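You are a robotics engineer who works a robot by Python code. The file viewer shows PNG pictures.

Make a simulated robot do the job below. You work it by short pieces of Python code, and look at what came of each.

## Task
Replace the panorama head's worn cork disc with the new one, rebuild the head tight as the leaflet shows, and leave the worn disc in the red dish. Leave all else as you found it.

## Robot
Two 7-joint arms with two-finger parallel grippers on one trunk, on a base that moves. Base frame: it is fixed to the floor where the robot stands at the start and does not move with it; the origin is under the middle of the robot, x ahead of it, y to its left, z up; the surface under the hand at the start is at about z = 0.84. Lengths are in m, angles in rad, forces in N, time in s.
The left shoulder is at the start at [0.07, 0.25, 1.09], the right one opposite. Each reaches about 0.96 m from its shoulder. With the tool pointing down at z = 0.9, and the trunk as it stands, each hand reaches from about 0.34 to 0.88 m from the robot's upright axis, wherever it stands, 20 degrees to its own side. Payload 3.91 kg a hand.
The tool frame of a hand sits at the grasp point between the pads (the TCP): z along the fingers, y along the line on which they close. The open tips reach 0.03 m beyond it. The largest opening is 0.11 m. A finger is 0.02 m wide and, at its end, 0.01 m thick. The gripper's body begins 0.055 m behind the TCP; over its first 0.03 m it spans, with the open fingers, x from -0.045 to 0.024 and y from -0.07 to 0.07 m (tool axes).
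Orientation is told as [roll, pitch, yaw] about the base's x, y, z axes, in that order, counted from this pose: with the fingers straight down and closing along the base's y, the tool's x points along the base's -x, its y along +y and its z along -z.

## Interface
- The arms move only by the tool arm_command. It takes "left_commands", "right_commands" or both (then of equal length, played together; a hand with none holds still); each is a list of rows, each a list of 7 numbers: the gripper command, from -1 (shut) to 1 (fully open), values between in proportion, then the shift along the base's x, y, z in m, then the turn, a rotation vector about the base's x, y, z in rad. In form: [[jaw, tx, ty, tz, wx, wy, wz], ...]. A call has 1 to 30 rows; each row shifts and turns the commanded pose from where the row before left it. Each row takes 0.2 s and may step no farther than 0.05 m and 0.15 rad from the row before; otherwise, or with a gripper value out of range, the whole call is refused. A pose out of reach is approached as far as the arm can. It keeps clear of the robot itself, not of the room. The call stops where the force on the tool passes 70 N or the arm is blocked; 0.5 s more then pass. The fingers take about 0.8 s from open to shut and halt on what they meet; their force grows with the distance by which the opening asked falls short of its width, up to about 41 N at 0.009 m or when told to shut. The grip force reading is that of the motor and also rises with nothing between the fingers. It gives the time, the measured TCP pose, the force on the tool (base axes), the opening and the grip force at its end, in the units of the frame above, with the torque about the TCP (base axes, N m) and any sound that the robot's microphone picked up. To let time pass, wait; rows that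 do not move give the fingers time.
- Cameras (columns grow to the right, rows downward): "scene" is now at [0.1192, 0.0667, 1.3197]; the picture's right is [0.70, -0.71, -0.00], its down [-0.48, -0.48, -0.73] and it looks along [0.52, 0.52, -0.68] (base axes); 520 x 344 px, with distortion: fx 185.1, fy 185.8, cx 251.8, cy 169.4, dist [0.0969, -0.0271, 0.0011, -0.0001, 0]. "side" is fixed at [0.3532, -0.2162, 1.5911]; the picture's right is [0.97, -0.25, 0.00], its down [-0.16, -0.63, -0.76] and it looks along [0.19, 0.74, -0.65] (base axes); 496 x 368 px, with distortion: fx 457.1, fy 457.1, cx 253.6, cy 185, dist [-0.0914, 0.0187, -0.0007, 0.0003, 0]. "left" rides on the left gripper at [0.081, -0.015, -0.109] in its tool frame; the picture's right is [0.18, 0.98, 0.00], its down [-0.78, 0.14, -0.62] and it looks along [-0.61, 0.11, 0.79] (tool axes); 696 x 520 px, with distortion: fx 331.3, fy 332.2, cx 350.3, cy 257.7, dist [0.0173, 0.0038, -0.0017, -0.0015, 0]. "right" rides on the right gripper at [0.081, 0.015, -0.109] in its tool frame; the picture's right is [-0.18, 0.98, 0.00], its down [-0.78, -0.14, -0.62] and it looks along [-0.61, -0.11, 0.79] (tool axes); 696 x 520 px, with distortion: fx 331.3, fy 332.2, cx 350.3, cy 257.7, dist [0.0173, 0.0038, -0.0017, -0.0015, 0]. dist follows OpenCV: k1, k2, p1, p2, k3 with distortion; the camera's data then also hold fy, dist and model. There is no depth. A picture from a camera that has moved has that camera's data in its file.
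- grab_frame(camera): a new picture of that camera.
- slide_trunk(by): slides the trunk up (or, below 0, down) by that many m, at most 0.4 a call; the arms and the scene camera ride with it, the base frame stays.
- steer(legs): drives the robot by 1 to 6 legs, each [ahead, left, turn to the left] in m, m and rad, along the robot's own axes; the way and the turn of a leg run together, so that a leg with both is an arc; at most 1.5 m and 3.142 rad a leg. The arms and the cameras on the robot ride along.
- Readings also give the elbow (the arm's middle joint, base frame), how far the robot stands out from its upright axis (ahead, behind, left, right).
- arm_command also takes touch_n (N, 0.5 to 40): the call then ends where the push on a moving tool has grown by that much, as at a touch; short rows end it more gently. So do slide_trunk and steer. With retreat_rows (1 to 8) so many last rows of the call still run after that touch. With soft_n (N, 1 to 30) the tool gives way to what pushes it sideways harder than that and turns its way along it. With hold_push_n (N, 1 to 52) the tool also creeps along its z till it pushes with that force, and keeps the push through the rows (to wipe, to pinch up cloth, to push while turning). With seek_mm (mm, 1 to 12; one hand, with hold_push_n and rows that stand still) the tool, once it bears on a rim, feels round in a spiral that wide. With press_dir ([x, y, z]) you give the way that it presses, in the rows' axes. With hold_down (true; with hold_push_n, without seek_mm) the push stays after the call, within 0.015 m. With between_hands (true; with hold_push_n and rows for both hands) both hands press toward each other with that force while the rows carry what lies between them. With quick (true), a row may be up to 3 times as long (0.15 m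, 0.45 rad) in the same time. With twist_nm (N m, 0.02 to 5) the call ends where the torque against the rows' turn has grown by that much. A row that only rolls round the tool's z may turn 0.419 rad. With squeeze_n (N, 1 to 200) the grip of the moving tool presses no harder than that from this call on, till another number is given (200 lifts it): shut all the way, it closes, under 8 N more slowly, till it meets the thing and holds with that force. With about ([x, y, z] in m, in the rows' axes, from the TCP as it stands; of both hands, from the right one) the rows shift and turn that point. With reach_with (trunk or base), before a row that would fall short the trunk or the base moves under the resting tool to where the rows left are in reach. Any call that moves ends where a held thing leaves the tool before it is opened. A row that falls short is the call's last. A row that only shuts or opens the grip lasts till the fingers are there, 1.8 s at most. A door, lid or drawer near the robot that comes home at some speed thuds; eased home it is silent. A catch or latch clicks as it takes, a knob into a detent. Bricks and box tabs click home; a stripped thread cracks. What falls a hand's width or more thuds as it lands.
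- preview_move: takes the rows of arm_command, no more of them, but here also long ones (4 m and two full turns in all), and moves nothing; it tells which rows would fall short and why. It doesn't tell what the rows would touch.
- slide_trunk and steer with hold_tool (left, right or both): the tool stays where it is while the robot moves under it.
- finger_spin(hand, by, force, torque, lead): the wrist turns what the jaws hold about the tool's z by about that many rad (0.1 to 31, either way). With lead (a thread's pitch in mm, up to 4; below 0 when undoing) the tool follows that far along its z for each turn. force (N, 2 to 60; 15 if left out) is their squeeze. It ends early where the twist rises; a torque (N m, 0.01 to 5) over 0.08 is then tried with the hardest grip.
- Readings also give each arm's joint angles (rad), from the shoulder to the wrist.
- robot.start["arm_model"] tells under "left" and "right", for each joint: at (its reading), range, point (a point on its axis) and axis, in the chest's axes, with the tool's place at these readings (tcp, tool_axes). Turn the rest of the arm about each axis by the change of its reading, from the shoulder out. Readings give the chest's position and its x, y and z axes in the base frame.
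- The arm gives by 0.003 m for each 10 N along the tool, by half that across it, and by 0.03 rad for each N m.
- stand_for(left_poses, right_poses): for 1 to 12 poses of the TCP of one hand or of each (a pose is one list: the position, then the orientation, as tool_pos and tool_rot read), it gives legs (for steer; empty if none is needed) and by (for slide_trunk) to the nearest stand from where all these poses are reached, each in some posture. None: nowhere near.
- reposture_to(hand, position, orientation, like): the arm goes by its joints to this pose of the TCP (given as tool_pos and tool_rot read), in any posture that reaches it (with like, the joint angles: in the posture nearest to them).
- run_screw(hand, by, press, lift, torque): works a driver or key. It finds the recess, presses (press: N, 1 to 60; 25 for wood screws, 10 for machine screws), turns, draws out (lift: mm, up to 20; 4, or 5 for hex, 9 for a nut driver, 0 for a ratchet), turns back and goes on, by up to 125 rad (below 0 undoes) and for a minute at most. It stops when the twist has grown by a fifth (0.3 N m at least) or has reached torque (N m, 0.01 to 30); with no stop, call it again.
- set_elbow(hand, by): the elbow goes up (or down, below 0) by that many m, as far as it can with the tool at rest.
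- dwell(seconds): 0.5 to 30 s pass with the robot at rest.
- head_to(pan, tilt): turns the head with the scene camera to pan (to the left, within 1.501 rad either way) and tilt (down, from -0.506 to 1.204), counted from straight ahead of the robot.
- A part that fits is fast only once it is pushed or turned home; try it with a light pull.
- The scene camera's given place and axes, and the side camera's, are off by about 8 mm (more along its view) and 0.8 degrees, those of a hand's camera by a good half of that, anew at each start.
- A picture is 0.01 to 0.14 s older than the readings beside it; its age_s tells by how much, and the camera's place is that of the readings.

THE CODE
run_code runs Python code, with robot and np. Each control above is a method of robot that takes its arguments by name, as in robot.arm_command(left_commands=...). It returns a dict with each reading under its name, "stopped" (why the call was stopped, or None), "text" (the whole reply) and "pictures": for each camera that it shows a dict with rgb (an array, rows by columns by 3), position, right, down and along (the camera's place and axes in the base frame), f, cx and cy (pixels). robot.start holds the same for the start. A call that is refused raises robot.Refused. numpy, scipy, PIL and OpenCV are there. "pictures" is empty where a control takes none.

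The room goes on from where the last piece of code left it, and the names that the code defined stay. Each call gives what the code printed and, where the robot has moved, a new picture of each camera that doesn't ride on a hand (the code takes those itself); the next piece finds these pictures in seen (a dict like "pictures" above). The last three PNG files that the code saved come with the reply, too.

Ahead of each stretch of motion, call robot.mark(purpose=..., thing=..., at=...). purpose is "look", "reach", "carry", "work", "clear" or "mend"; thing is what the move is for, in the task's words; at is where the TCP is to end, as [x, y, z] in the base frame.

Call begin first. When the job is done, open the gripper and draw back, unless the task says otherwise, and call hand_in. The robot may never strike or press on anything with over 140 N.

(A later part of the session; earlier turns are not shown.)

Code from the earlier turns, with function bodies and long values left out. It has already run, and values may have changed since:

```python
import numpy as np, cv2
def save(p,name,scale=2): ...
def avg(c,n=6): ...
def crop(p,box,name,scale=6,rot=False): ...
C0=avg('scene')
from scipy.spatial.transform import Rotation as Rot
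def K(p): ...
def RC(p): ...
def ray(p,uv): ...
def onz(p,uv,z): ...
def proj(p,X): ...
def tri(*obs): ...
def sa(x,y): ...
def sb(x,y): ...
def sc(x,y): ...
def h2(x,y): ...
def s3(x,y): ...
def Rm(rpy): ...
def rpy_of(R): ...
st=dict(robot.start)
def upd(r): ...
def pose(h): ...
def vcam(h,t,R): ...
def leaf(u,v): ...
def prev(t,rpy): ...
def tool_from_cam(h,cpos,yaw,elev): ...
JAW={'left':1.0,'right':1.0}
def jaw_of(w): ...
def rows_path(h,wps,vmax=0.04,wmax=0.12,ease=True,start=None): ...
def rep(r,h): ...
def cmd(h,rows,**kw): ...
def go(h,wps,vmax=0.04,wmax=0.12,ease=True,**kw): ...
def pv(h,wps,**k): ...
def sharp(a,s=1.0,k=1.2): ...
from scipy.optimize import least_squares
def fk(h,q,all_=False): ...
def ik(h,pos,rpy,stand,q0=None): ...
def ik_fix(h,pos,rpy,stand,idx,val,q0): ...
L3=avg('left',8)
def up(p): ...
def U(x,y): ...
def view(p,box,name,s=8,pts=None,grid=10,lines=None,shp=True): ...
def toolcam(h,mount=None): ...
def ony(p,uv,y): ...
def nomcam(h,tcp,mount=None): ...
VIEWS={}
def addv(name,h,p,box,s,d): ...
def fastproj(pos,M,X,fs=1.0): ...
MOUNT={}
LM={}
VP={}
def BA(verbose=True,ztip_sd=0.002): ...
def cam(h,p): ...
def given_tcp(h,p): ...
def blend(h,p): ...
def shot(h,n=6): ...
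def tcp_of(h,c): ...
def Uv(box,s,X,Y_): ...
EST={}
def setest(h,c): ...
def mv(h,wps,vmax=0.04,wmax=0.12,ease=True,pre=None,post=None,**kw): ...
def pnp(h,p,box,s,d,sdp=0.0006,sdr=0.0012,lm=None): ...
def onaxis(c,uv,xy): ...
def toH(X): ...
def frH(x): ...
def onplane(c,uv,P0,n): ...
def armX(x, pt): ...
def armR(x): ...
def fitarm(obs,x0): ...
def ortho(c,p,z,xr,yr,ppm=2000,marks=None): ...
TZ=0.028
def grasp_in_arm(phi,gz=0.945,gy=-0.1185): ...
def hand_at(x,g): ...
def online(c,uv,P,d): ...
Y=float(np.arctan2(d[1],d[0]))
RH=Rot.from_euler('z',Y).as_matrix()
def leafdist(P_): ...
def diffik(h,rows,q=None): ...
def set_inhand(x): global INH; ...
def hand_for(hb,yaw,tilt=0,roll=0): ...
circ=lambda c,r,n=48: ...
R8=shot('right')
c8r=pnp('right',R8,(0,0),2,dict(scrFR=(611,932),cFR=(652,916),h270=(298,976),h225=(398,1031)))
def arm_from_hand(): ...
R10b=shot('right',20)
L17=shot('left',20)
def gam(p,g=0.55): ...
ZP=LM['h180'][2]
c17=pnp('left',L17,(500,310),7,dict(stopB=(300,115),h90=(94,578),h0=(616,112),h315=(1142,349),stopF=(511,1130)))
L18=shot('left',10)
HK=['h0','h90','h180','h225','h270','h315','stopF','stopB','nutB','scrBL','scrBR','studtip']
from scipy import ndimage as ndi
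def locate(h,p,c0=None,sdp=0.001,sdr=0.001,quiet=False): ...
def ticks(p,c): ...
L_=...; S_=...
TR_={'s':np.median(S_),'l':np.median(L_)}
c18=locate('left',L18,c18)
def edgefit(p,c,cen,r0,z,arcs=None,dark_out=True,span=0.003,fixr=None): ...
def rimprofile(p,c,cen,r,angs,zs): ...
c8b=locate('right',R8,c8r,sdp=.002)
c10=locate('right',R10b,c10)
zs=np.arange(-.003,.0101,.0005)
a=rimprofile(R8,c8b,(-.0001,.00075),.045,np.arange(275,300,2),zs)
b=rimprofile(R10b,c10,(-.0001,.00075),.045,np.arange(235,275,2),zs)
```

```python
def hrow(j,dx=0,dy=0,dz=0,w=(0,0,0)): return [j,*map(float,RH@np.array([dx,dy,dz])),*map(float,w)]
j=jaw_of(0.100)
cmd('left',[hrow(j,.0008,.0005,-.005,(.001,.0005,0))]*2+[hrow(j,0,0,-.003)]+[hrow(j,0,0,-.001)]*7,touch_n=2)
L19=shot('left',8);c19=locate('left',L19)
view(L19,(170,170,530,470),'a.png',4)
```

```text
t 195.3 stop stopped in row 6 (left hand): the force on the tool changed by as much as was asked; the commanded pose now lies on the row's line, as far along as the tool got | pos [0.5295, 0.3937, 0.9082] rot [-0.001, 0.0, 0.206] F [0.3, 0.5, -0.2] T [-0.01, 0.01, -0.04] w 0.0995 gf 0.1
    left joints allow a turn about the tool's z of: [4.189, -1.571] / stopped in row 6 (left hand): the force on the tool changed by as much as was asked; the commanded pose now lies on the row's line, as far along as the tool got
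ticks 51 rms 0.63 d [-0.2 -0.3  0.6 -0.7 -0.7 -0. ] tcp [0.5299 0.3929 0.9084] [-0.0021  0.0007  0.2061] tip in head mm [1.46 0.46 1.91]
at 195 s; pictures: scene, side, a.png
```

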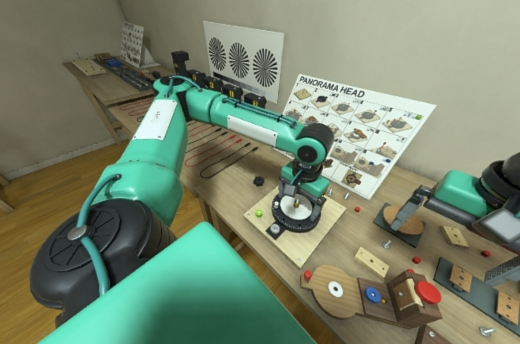

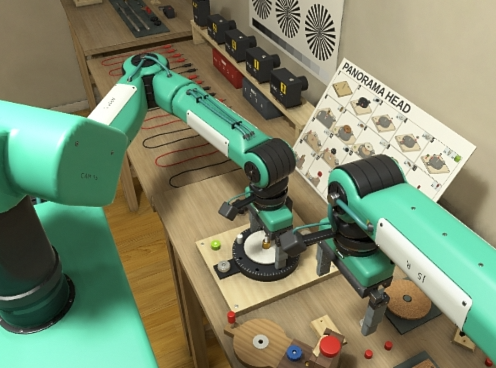

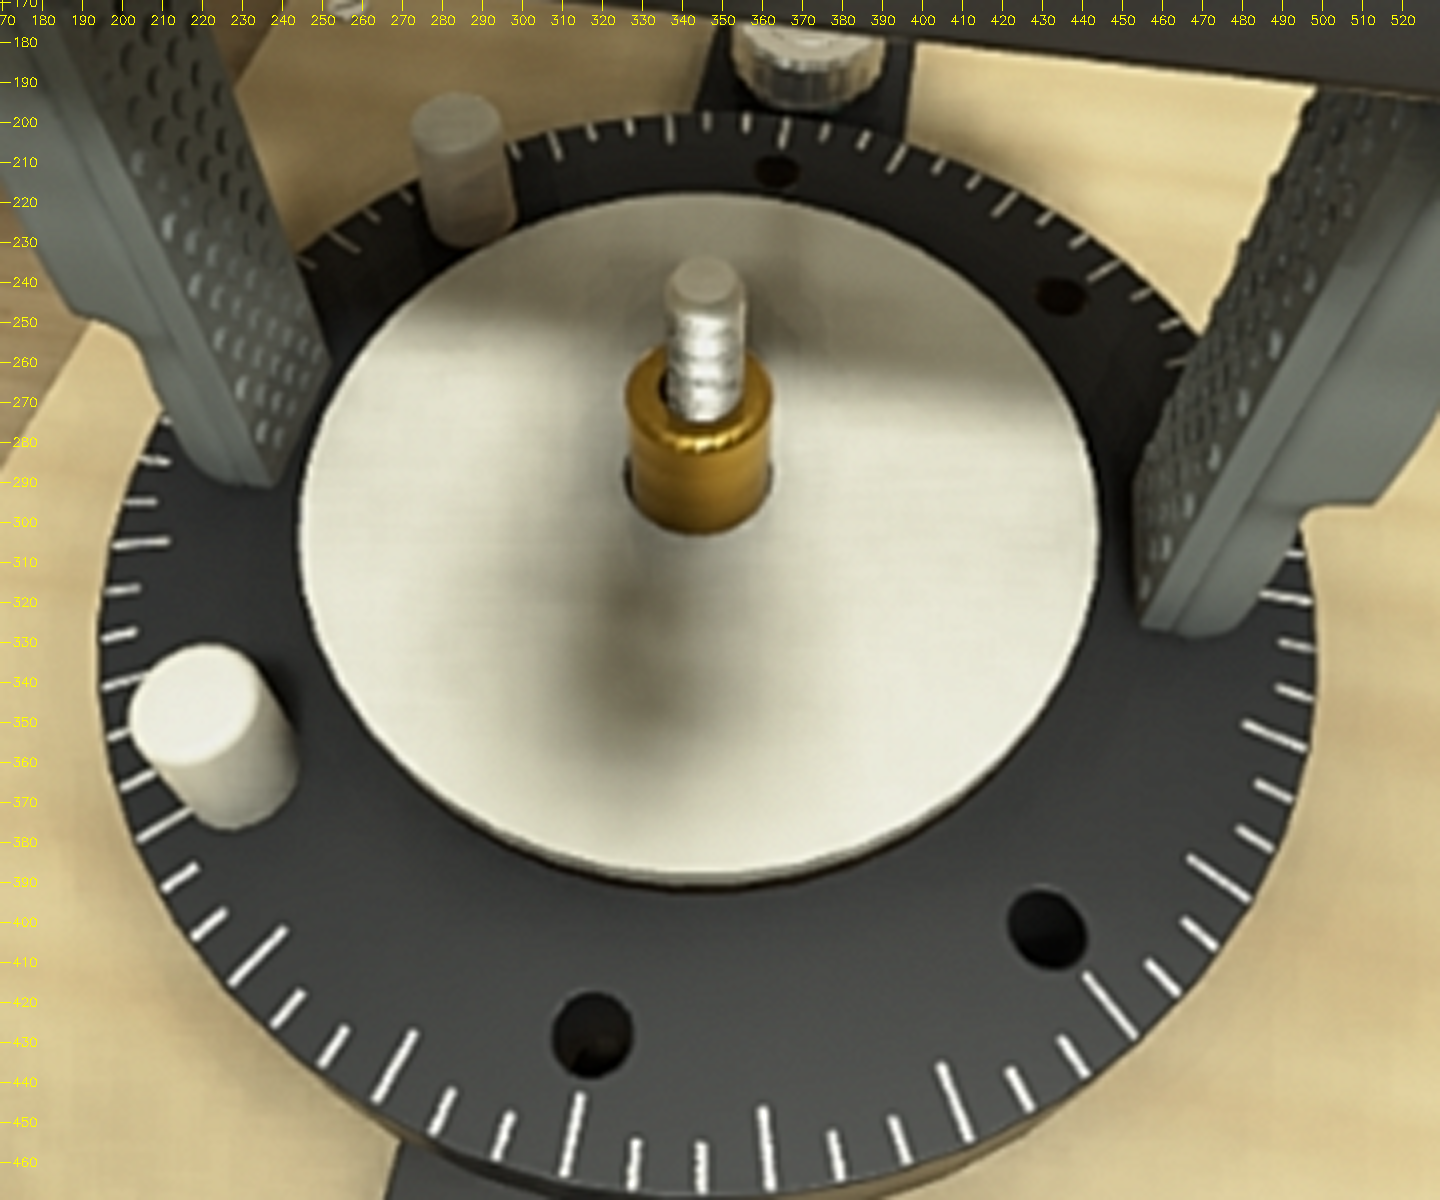

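```python
TZ=0.0299
cmd('left',[hrow(j,-.0006,.0001,.0025,(.001,-.0004,0)),hrow(j,-.0006,.0001,.002,(.001,-.0004,0))])
L20=shot('left',8);c20=locate('left',L20)
```

```text
t 196.1 stop None | pos [0.5281, 0.394, 0.9123] rot [0.006, -0.005, 0.206] F [0.0, 0.2, -0.5] T [-0.03, 0.0, 0.05] w 0.0995 gf 0.1
    left joints allow a turn about the tool's z of: [4.189, -1.571]
ticks 52 rms 0.51 d [-0.7  0.1  0.3 -0.4 -0.6 -0.1] tcp [0.5282 0.3942 0.9125] [ 0.0042 -0.0044  0.2065] tip in head mm [0.21 2.26 4.11]
at 196 s; pictures: scene, side
```

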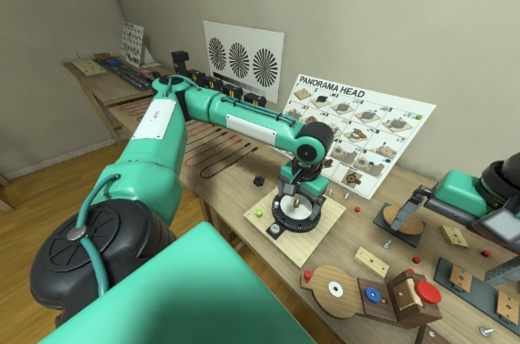

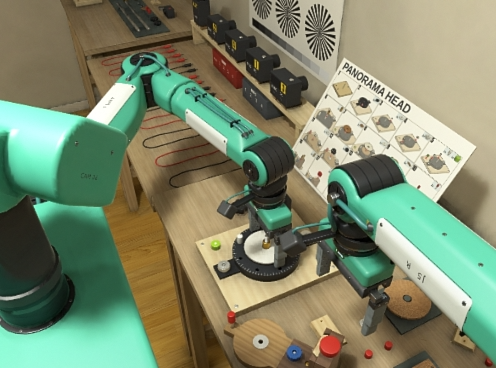

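```python
j=jaw_of(0.0955)
cmd('left',[hrow(j,0,-.0010,.0005,(-.001,0,0))])
L21=shot('left',8);c21=locate('left',L21)
```

```text
t 196.7 stop None | pos [0.5289, 0.3932, 0.9136] rot [0.004, -0.005, 0.206] F [0.1, -0.5, 0.0] T [0.0, -0.03, -0.02] w 0.0954 gf 0.0
    left joints allow a turn about the tool's z of: [4.189, -1.571]
ticks 50 rms 0.17 d [-0.3 -0.4 -0.3 -0.7 -0.6 -0.1] tcp [0.5287 0.3928 0.9136] [ 0.0028 -0.0042  0.2061] tip in head mm [0.41 0.75 5.21]
at 197 s; pictures: scene, side
```

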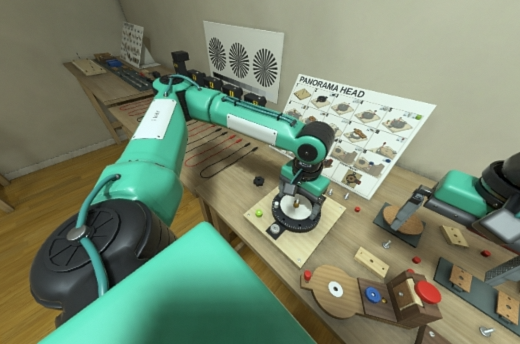

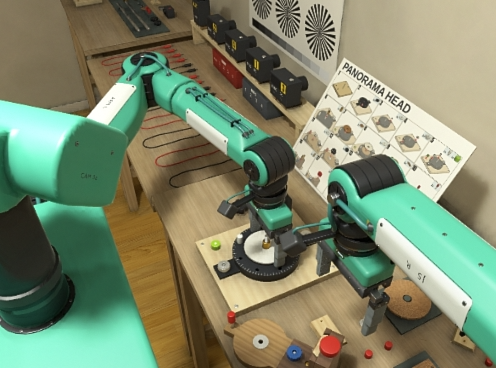

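```python
def locate(h,p,c0=None,sdp=0.001,sdr=0.001,quiet=False):
    m=MOUNT[h];t0,R0_=p['tcp'];c=c0 or cam(h,p)
    for it in range(4):
        T=ticks(p,c);uv=np.array([t[3] for t in T]);X=frH([[*(TR_['s' if t[0]%3 else 'l']*np.array([np.cos(np.radians(5*t[0])),np.sin(np.radians(5*t[0]))])),ZP] for t in T])
        keep=np.ones(len(T),bool)
        def res(x):
            R=Rot.from_rotvec(x[3:]).as_matrix()@R0_;t=t0+x[:3];return fastproj(t+R@m[0],m[1]@R.T,X)-uv
        for k in range(2):
            s_=least_squares(lambda x:np.r_[res(x)[keep].ravel()/.3,x[:3]/sdp,x[3:]/sdr],np.zeros(6),x_scale=.001,loss='soft_l1',f_scale=1.5);x=s_.x
            e=np.linalg.norm(res(x),axis=1);keep=e<max(.6,2.5*np.median(e))
        c=nomcam(h,(t0+x[:3],Rot.from_rotvec(x[3:]).as_matrix()@R0_),m)
    t,r=tcp_of(h,c);R=RC(c).T@m[1];tip=toH(c['position']-R@m[0]+R[:,2]*TZ)-[0,0,ZP];c['tip']=tip
    if not quiet: print('ticks',keep.sum(),len(T),'rms',np.sqrt(np.mean(e[keep]**2)).round(2),'d',(x*1000).round(1),'tcp',t,r,'tip in head mm',(tip*1000).round(2))
    return c
for p in (L19,L20,L21): c21=locate('left',p)
print(edgefit(L21,c21,(0,0),.045,ZP+.007,np.r_[-60:60:5,130:240:5]))
```

```text
ticks 50 51 rms 0.27 d [-0.2 -0.3  0.6 -0.9 -0.9 -0.2] tcp [0.5298 0.3929 0.9084] [-0.0024  0.0006  0.206 ] tip in head mm [1.42 0.5  0.04]
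ticks 48 52 rms 0.27 d [-0.7  0.1  0.3 -0.8 -1.  -0.4] tcp [0.5282 0.3942 0.9125] [ 0.0037 -0.0047  0.2062] tip in head mm [0.23 2.2  4.1 ]
ticks 50 50 rms 0.24 d [-0.3 -0.4 -0.3 -1.1 -0.9 -0.1] tcp [0.5287 0.3928 0.9136] [ 0.0024 -0.0043  0.2061] tip in head mm [0.44 0.7  5.18]
(array([-0.15,  0.81, 45.03]), np.float64(0.06))
at 197 s; pictures: none, as the robot has not moved
```

```python
cmd('left',[hrow(j,0,0,-.0005),hrow(-1)],squeeze_n=10)
L22=shot('left',8);c22=locate('left',L22)
print(edgefit(L22,c22,(0,0),.045,ZP+.007,np.r_[-60:60:5,130:240:5]))
view(L22,(170,170,530,470),'a.png',4)
```

```text
t 197.8 stop None | pos [0.5286, 0.3929, 0.9126] rot [0.004, 0.0, 0.205] F [0.0, -0.4, 0.3] T [-0.01, -0.03, -0.02] w 0.089 gf 9.4
    left joints allow a turn about the tool's z of: [4.189, -1.571]
ticks 50 51 rms 0.3 d [-0.6 -0.4  0.4 -2.5 -1.1  0.7] tcp [0.5285 0.3923 0.9128] [ 0.0012 -0.0007  0.2056] tip in head mm [-0.    0.24  4.42]
(array([-0.06,  0.27, 45.04]), np.float64(0.06))
at 198 s; pictures: scene, side, a.png
```

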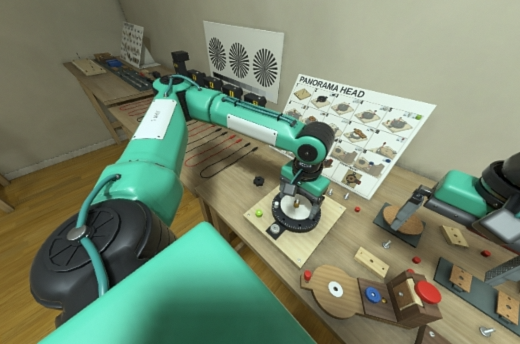

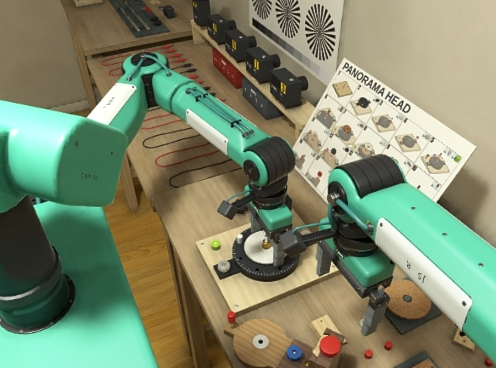

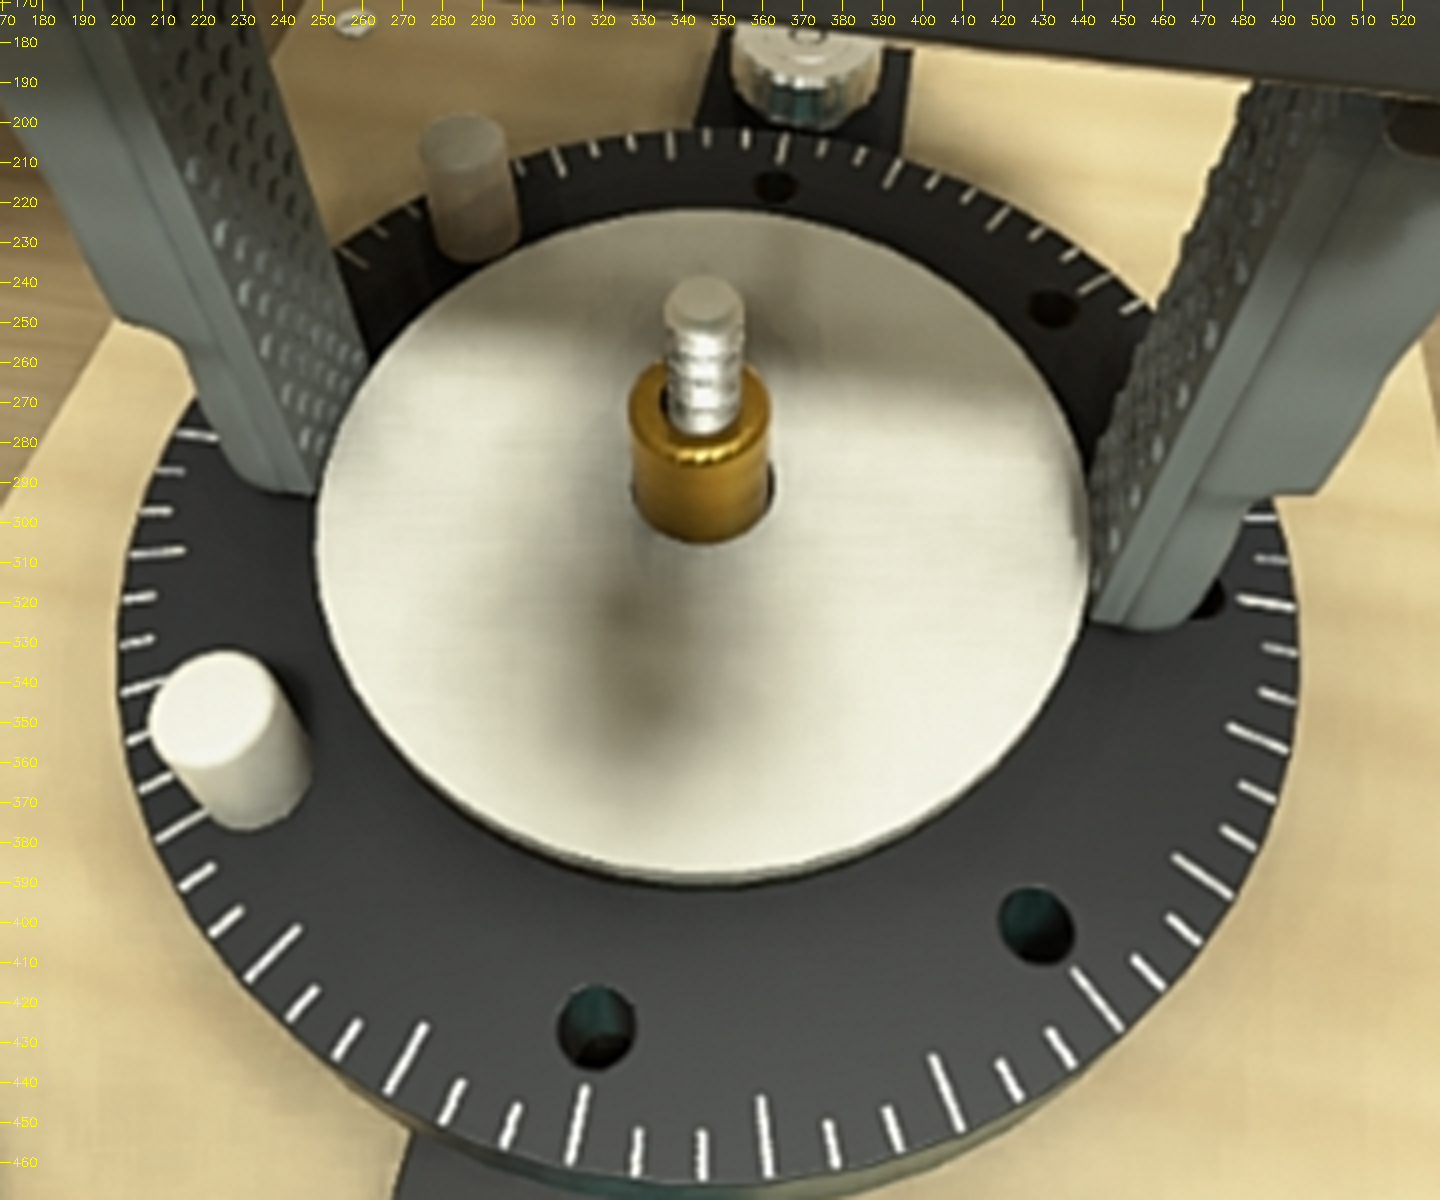

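```python
robot.mark(purpose='carry',thing='white disc',at=list(map(float,frH([0,0.2,0.96]))))
cmd('left',[hrow(-1,0,0,.002)]*4)
L23=shot('left',8);c23=locate('left',L23)
view(gam(L23,.7),(170,170,530,470),'a.png',3.5)
Rx=shot('right',8);view(gam(Rx,.6),(0,340,130,520),'b.png',6)
```

```text
t 198.9 stop None | pos [0.5295, 0.3927, 0.9184] rot [0.002, 0.0, 0.205] F [-0.2, -0.5, -0.3] T [-0.01, 0.01, 0.01] w 0.089 gf 10.0
    left joints allow a turn about the tool's z of: [4.189, -1.571]
ticks 50 51 rms 0.24 d [-0.8 -0.3  1.5 -0.6 -1.   0.6] tcp [0.5293 0.3923 0.9203] [ 0.001  -0.0008  0.2059] tip in head mm [ 0.76  0.1  11.86]
at 199 s; pictures: scene, side, a.png, b.png
```

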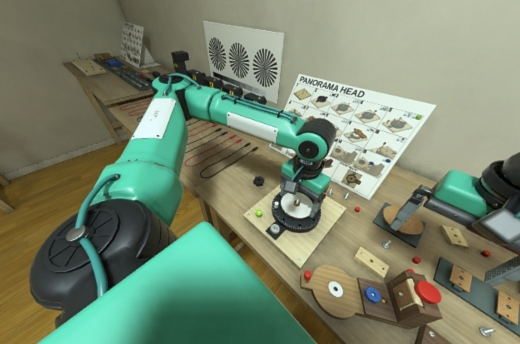

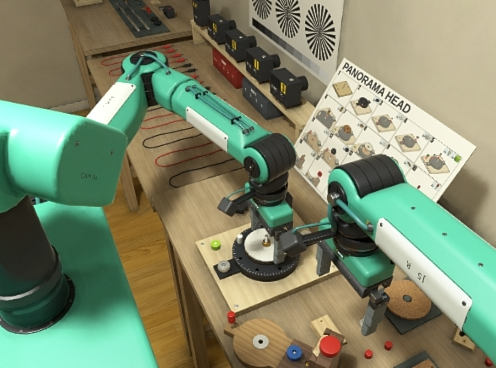

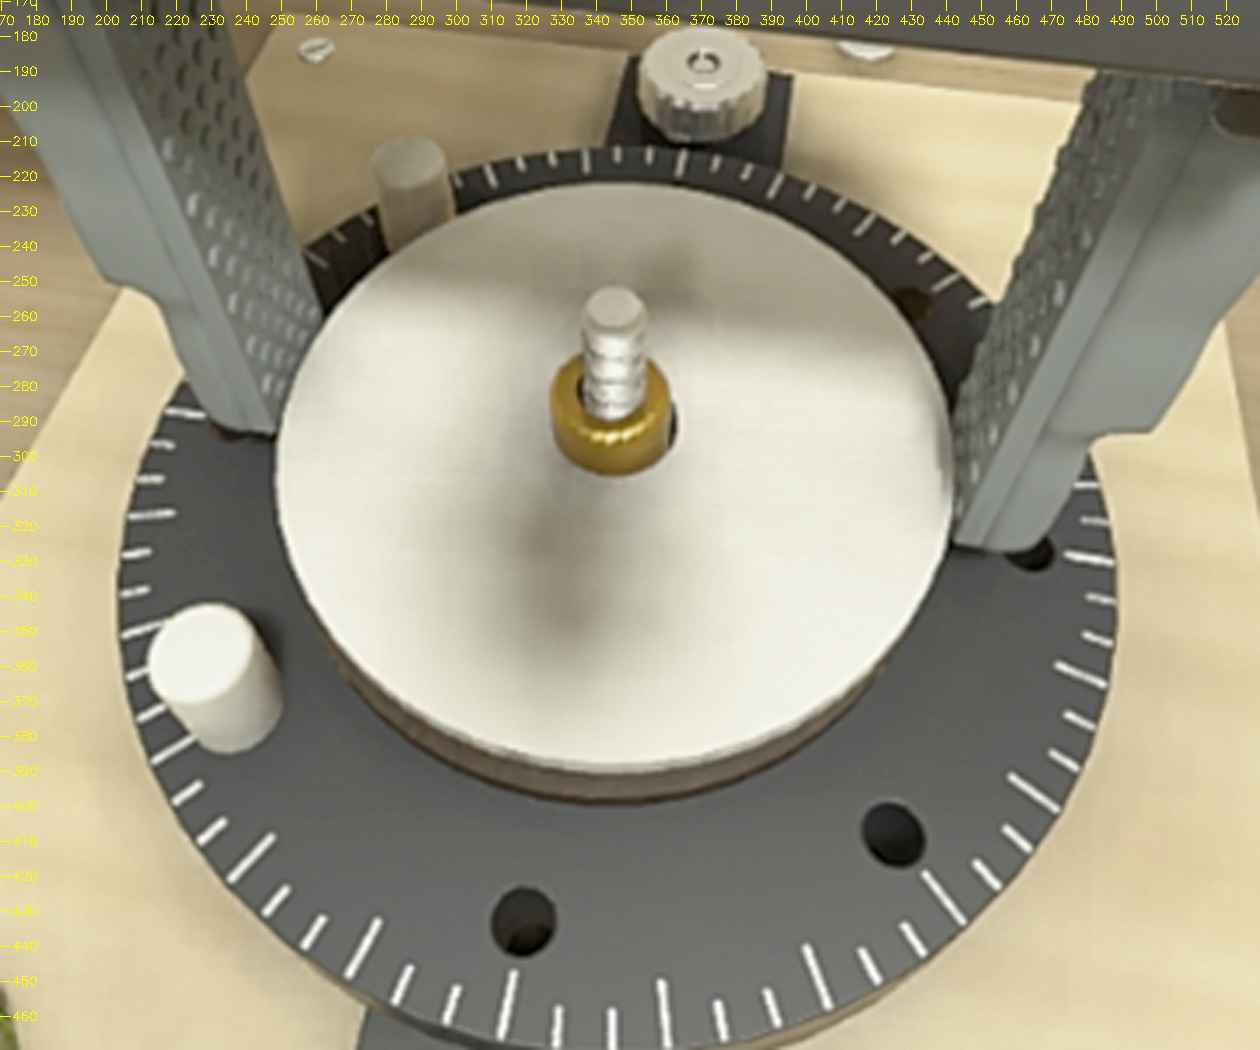

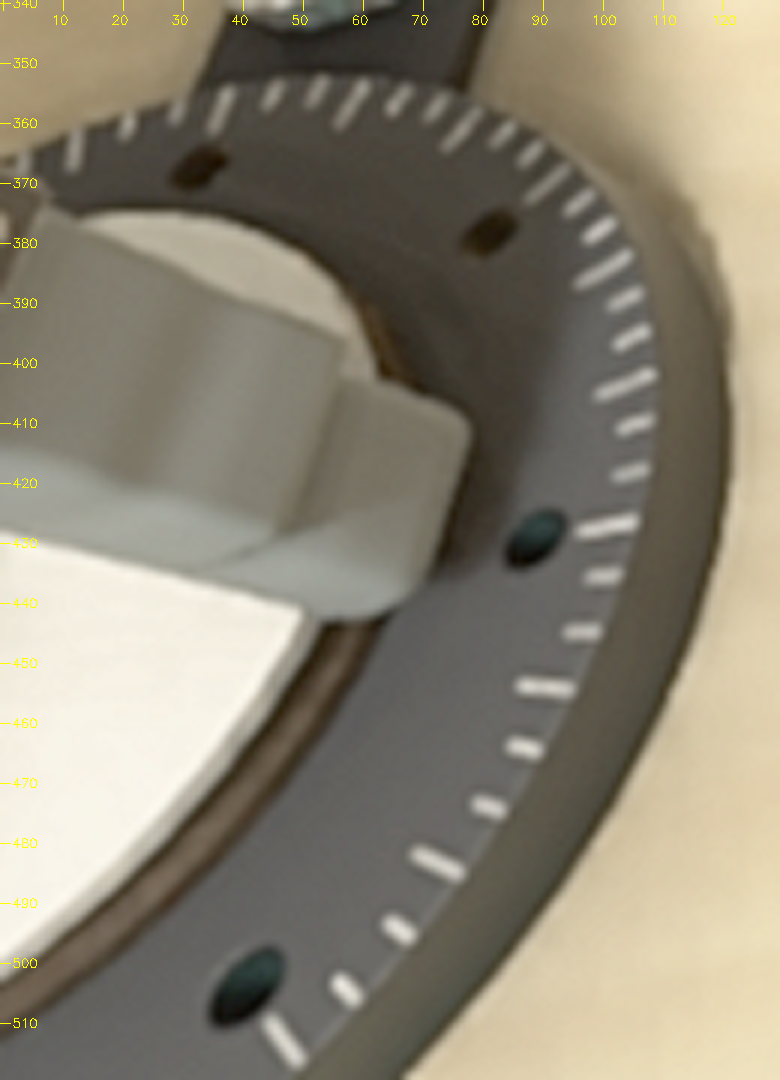

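```python
cmd('left',[hrow(-1,-.0003,.0002,.003)]*2+[hrow(-1,0,0,.005)]*2+[hrow(-1,0,0,.008)]*3)
L24=shot('left',8);c24=locate('left',L24)
view(gam(L24,.7),(170,170,530,500),'a.png',3.5)
```

```text
t 200.7 stop None | pos [0.528, 0.3938, 0.96] rot [0.002, 0.0, 0.207] F [0.2, -0.1, 0.2] T [-0.03, 0.01, -0.02] w 0.089 gf 9.7
    left joints allow a turn about the tool's z of: [4.189, -1.745]
ticks 35 35 rms 0.19 d [-0.4 -0.9  0.4 -0.7 -0.2  0.8] tcp [0.5281 0.3932 0.9609] [ 0.0011 -0.0009  0.2069] tip in head mm [-0.19  1.24 52.47]
at 201 s; pictures: scene, side, a.png
```

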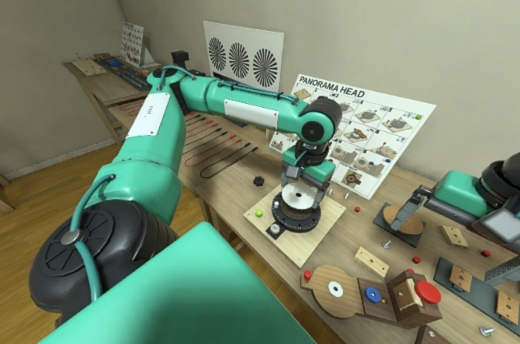

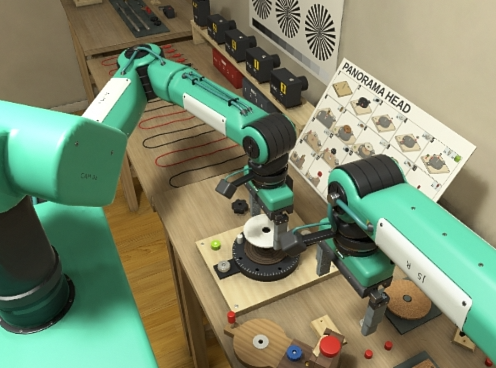

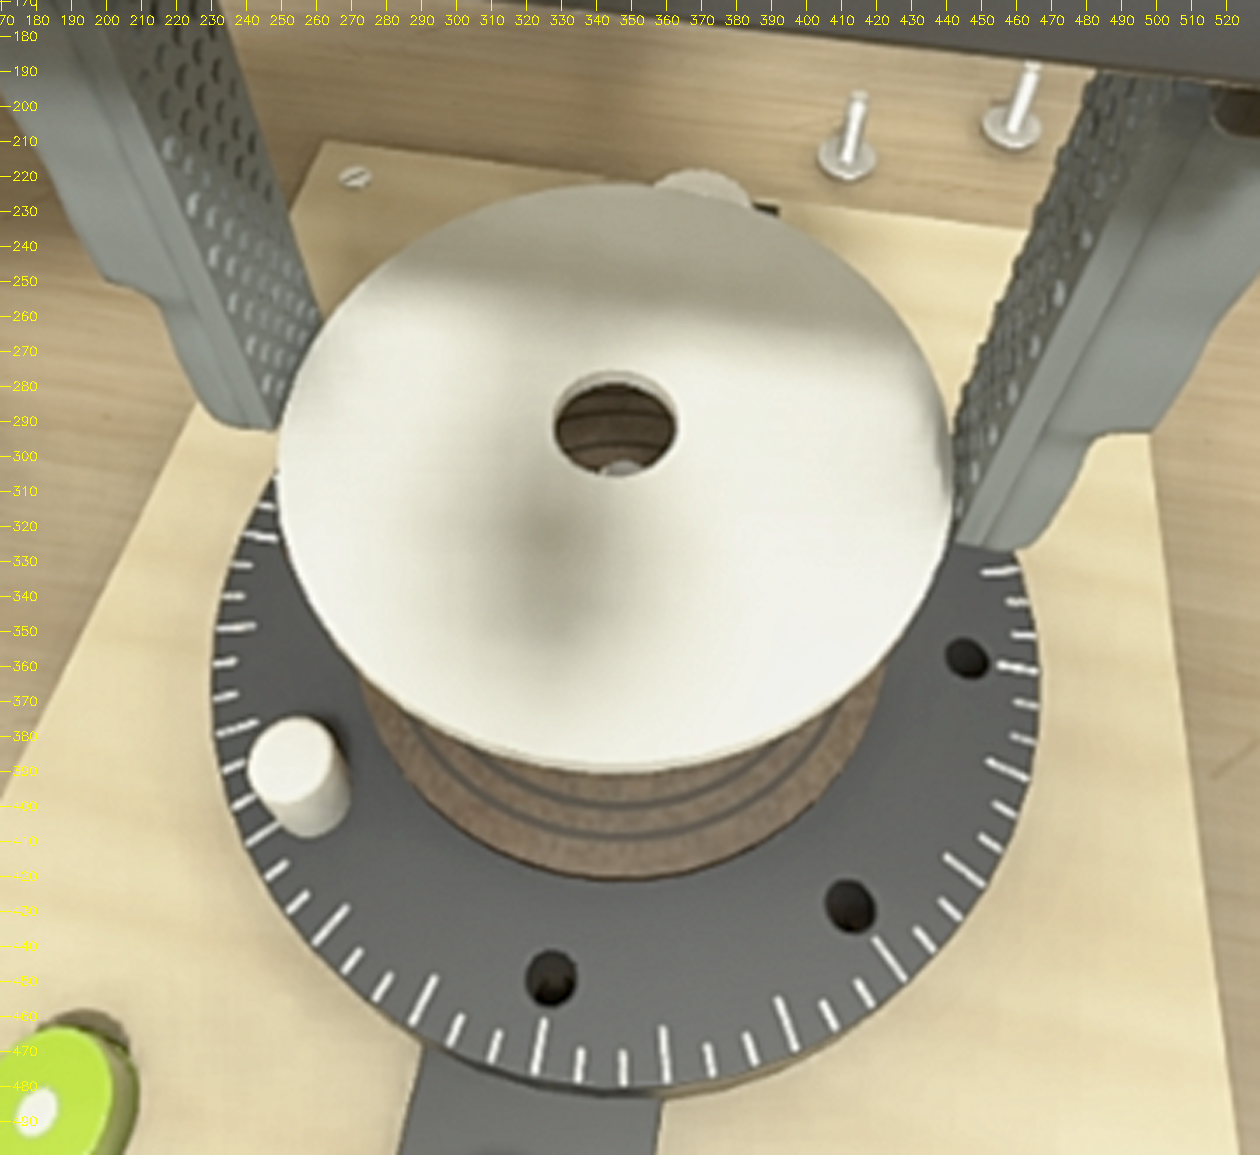

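```python
def both(lrows,rrows,**kw):
    n=max(len(lrows),len(rrows))
    lrows=lrows+[[lrows[-1][0],0,0,0,0,0,0]]*(n-len(lrows));rrows=rrows+[[rrows[-1][0],0,0,0,0,0,0]]*(n-len(rrows))
    r=upd(robot.arm_command(left_commands=lrows,right_commands=rrows,**kw));JAW['left']=lrows[-1][0];JAW['right']=rrows[-1][0];rep(r,'left');rep(r,'right');return r
setest('left',c24);setest('right',c10)
assert JAW['left']==-1
lr=rows_path('left',[(frH([0,0.03,0.975]),[0,0,Y],-1),(frH([0,0.185,0.985]),[0,0,Y],-1)],0.03,start=EST['left'])
rr=rows_path('right',[(frH([0,-0.04,0.985]),[0,0,Y],jaw_of(0.106)),(frH([0,-0.004,0.96]),[0,0,Y],jaw_of(0.104)),(frH([0,0,0.924]),[0,0,Y],jaw_of(0.102))],0.028,start=EST['right'])
print(len(lr),len(rr),diffik('right',rr)[-1])
robot.mark(purpose='reach',thing='worn cork disc',at=list(map(float,frH([0,0,ZP+TZ]))))
both(lr,rr);print(st['right_elbow'],st['right_joint angles'])
R11=shot('right',10);c11r=cam('right',R11)
view(gam(R11,.7),(170,170,530,470),'a.png',4,proj(c11r,[LM[k] for k in HK]))
L25=shot('left',6);crop(L25,(0,0,696,520),'b.png',1.6,True)
```

```text
8 12 (array([ 1.88, -0.2 , -1.8 ,  1.53, -1.25,  1.31, -1.49]), array([0.608, 0.037, 1.205]))
t 203.6 stop None | pos [0.4935, 0.5719, 0.9857] rot [0.002, -0.001, 0.203] F [-0.1, 0.2, 0.0] T [-0.02, -0.01, 0.0] w 0.089 gf 9.3
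    left joints allow a turn about the tool's z of: [3.665, -2.094] / right joints allow a turn about the tool's z of: [2.967, -1.396]
t 203.6 stop None | pos [0.5292, 0.3914, 0.9235] rot [0.0, -0.004, 0.204] F [0.2, 0.1, 0.6] T [-0.02, 0.04, 0.02] w 0.1063 gf 0.2
    left joints allow a turn about the tool's z of: [3.665, -2.094] / right joints allow a turn about the tool's z of: [2.967, -1.396]
[0.6061, 0.0365, 1.2053] [1.873, -0.194, -1.794, 1.529, -1.258, 1.311, -1.491]
at 204 s; pictures: scene, side, a.png, b.png
```

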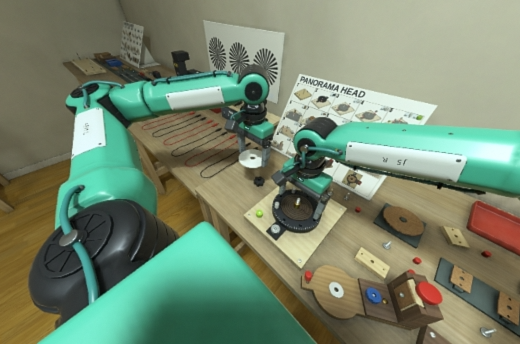

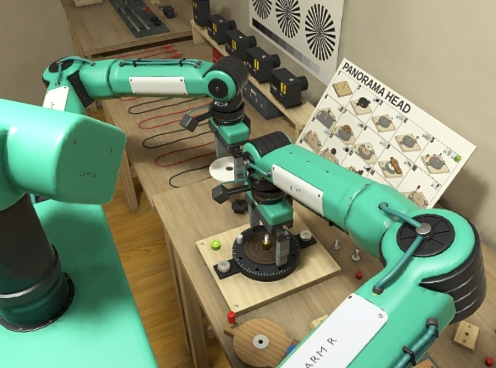

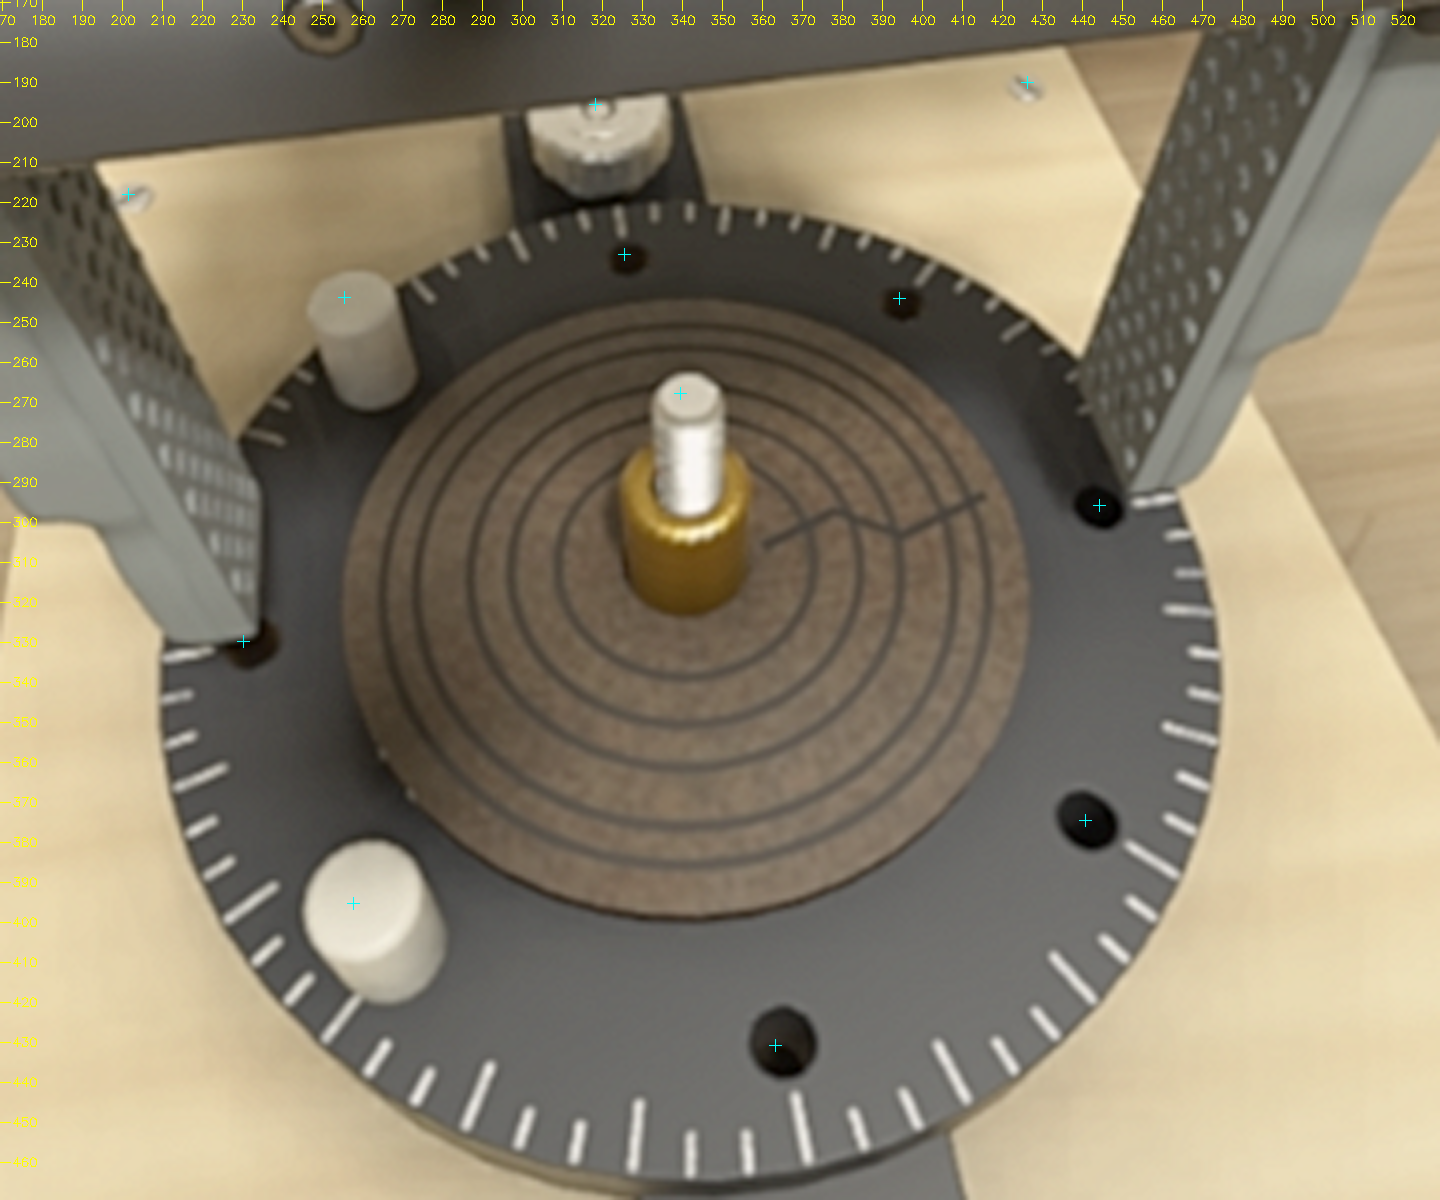

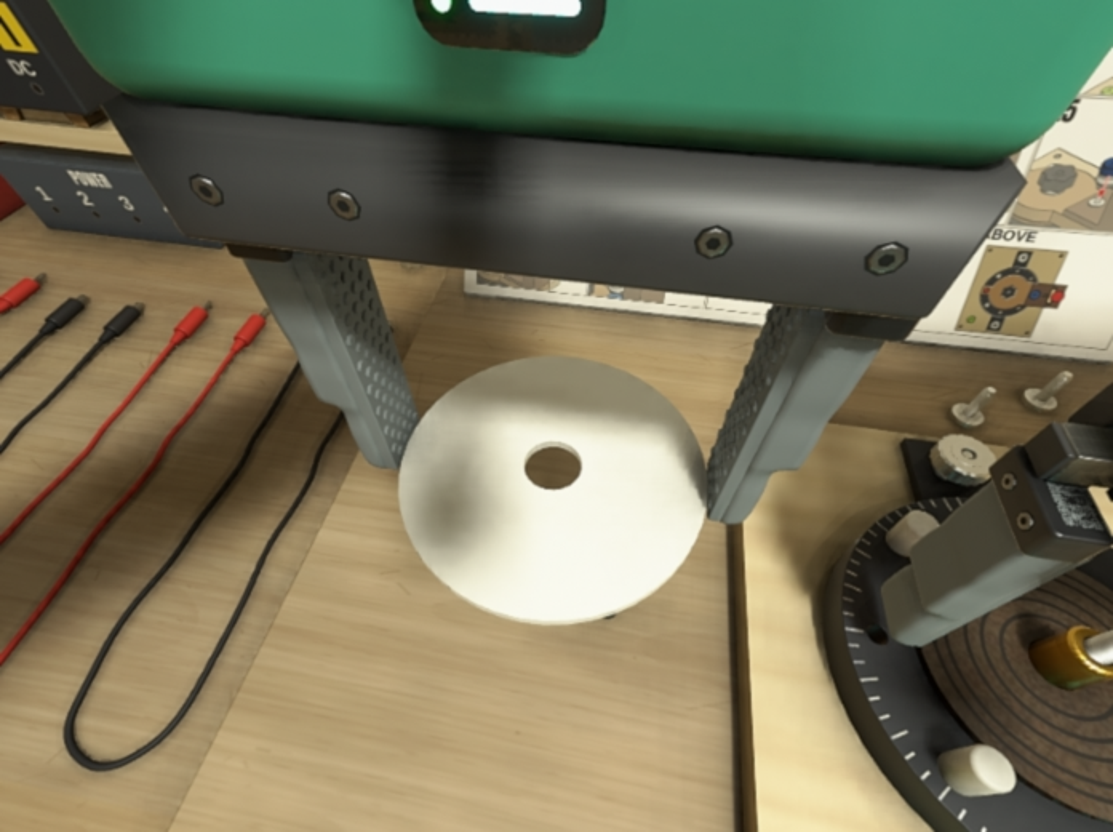

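```python
c11r=pnp('right',R11,(170,170),4,dict(h180=(783,1042),h225=(1087,820),h270=(1098,508),h315=(902,303),h0=(629,258),stopF=(365,900)))
c11r=locate('right',R11,c11r)
def edgefit_rgb(p,c,cen,r0,z,arcs=None,span=0.003,sign=-1,wts=(1,0,-1)):
    g=p['rgb'].astype(np.float32)@np.array(wts,np.float32);pts=[]
    for a in np.radians(arcs if arcs is not None else np.arange(0,360,6)):
        rr=np.arange(r0-span,r0+span,0.0001);G=np.array(cen)[:2]+rr[:,None]*[np.cos(a),np.sin(a)]
        uv=fastproj(np.array(c['position']),RC(c),frH(np.c_[G,np.full(len(G),z)])).astype(np.float32)
        I=cv2.remap(g,uv[None,:,0],uv[None,:,1],cv2.INTER_CUBIC)[0];d=ndi.gaussian_filter1d(I,4,order=1)*sign;pts.append(G[d.argmax()])
    pts=np.array(pts)
    s=least_squares(lambda x:(np.linalg.norm(pts-x[:2],axis=1)-x[2])/.0003,[*cen[:2],r0],loss='cauchy',x_scale=.001)
    return (s.x*1000).round(2),(np.median(abs(s.fun))*.3).round(2)
e=edgefit_rgb(R11,c11r,(0,0),.045,ZP+.004,np.r_[-120:120:5]);print(e)
tip=c11r['tip'];dx,dy=np.array(e[0][:2])/1000-tip[:2];print(dx,dy)
j=jaw_of(0.099)
n=int((tip[2]-0.003)/0.004)
cmd('right',[hrow(j,dx/n,dy/n,-(tip[2]-0.003)/n,(0,0.003/n,0))]*n+[hrow(j,0,0,-.001)]*6,touch_n=2.5)
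R12=shot('right',8);c12r=locate('right',R12)
```

```text
pnp d [-0.7  0.7  1.6 -0.4 -0.4 -0.3] res [ 0.4  0.1  0.   0.1 -0.6  0.2 -0.1  0.2  0.1  0.   0.1 -0.4] tcp [0.5291 0.3915 0.9254] [-0.0011 -0.0038  0.2037]
ticks 49 50 rms 0.27 d [-0.6  1.   1.8 -5.7 -0.7 -2.1] tcp [0.5291 0.3918 0.9256] [-0.0064 -0.0031  0.202 ] tip in head mm [ 0.58 -0.57 17.21]
(array([-0.  ,  0.66, 44.94]), np.float64(0.09))
-0.0005769967637472072 0.0012331163637253203
t 205.8 stop stopped in row 8 (right hand): the force on the tool changed by as much as was asked; the commanded pose now lies on the row's line, as far along as the tool got | pos [0.5277, 0.3932, 0.9091] rot [0.005, 0.006, 0.204] F [0.3, -0.2, -0.1] T [-0.03, 0.02, 0.03] w 0.0991 gf 0.1
    right joints allow a turn about the tool's z of: [2.967, -1.396] / stopped in row 8 (right hand): the force on the tool changed by as much as was asked; the commanded pose now lies on the row's line, as far along as the tool got
ticks 45 49 rms 0.28 d [-0.6  0.3  1.2 -7.5 -2.2 -1.8] tcp [0.5281 0.3935 0.9093] [-0.0032  0.0041  0.2022] tip in head mm [-0.31  1.36  0.9 ]
at 206 s; pictures: scene, side
```

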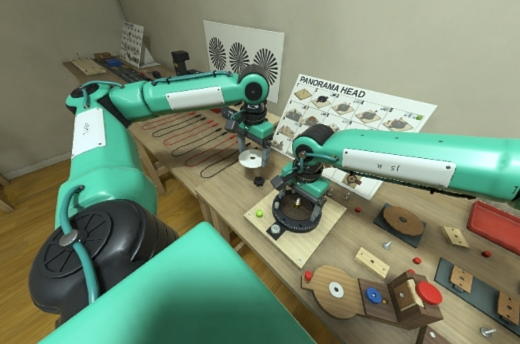

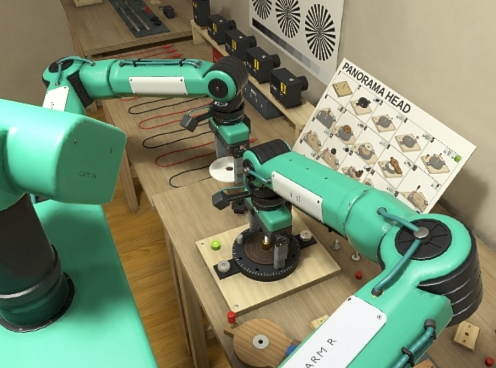

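```python
cmd('right',[hrow(j,0,-.0004,.0002),hrow(-1)],squeeze_n=10)
R13=shot('right',8);c13r=locate('right',R13);print(edgefit_rgb(R13,c13r,(0,0),.045,ZP+.004,np.r_[-65:65:5]))
robot.mark(purpose='carry',thing='worn cork disc',at=[0.96,0.055,0.875])
cmd('right',[hrow(-1,0,0,.002)]*2+[hrow(-1,0,0,.003)]*3)
R14=shot('right',8);c14r=locate('right',R14)
view(gam(R14,.7),(170,170,530,470),'a.png',3.5)
```

```text
t 206.8 stop None | pos [0.5272, 0.3921, 0.9092] rot [0.0, 0.006, 0.205] F [-0.8, -0.8, 0.3] T [0.05, -0.02, -0.04] w 0.0893 gf 9.6
    right joints allow a turn about the tool's z of: [3.142, -1.396]
ticks 48 49 rms 0.27 d [-0.2  0.8  0.5 -5.8 -2.2 -2. ] tcp [0.5275 0.3926 0.9094] [-0.0071  0.0065  0.203 ] tip in head mm [-1.08  0.47  0.99]
(array([ 0.6 ,  0.1 , 44.79]), np.float64(0.2))
t 208.2 stop None | pos [0.5271, 0.3915, 0.9214] rot [0.0, 0.006, 0.205] F [-0.7, -0.1, 0.0] T [0.01, -0.01, 0.03] w 0.0892 gf 9.3
    right joints allow a turn about the tool's z of: [2.967, -1.396]
ticks 48 48 rms 0.28 d [-0.5  1.4  2.3 -5.9 -1.8 -2.4] tcp [0.5275 0.3931 0.9233] [-0.0066  0.0064  0.203 ] tip in head mm [-0.98  0.99 14.91]
at 208 s; pictures: scene, side, a.png
```

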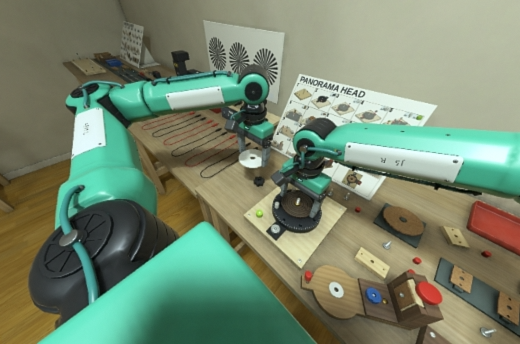

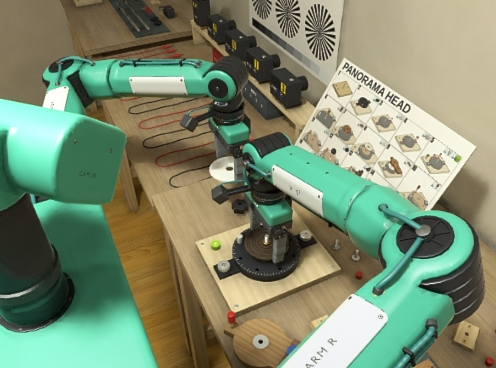

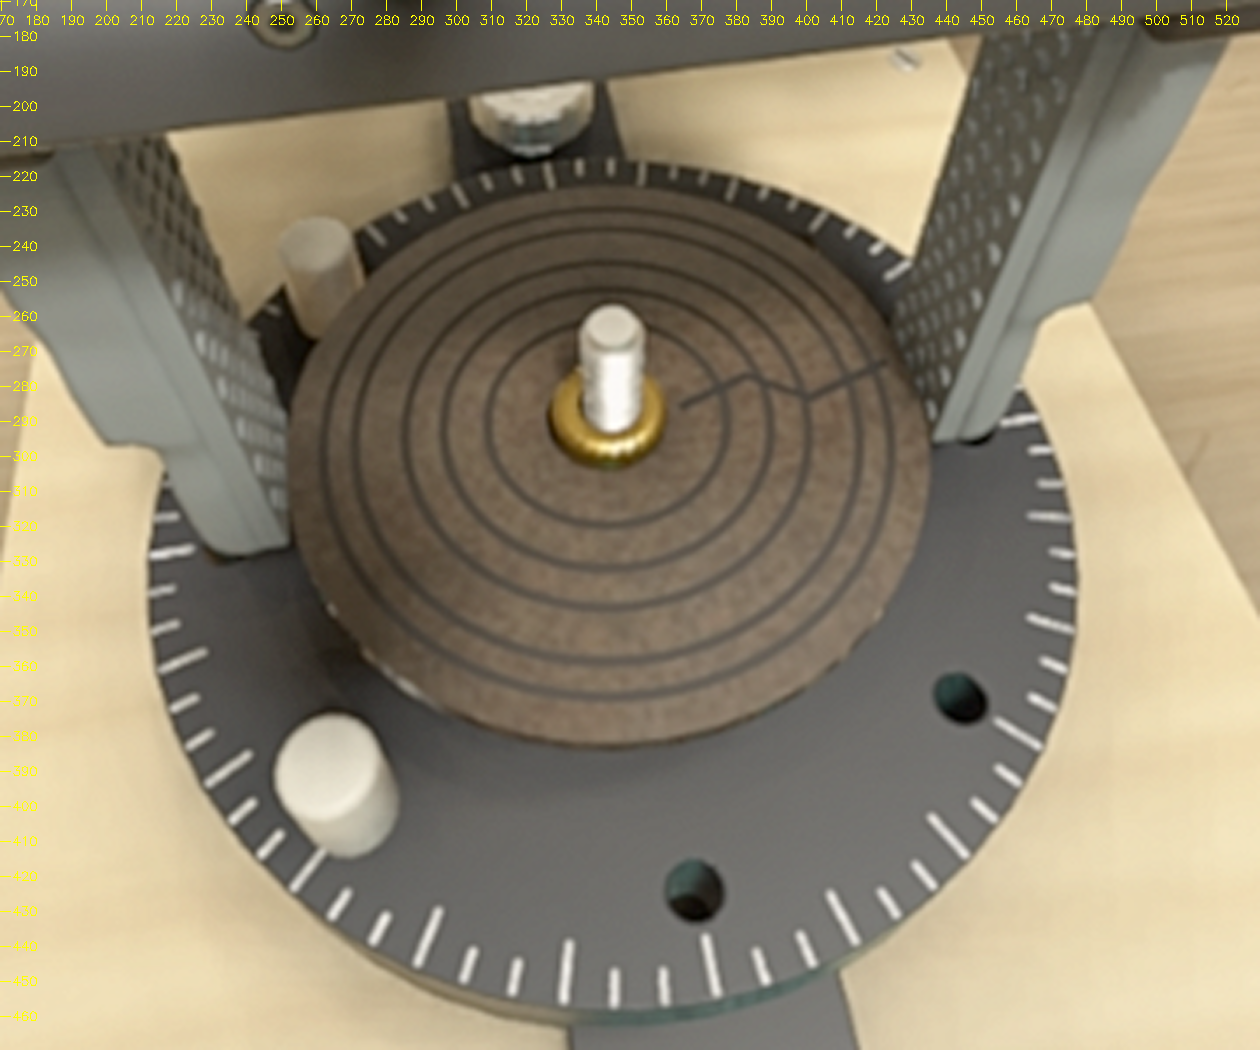

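```python
C4=avg('scene',12)
view(C4,(440,170,520,270),'a.png',10)
view(C0,(370,130,440,185),'b.png',14)
view(L3,(590,130,696,280),'c.png',7)
```

```text
at 208 s; pictures: a.png, b.png, c.png
```

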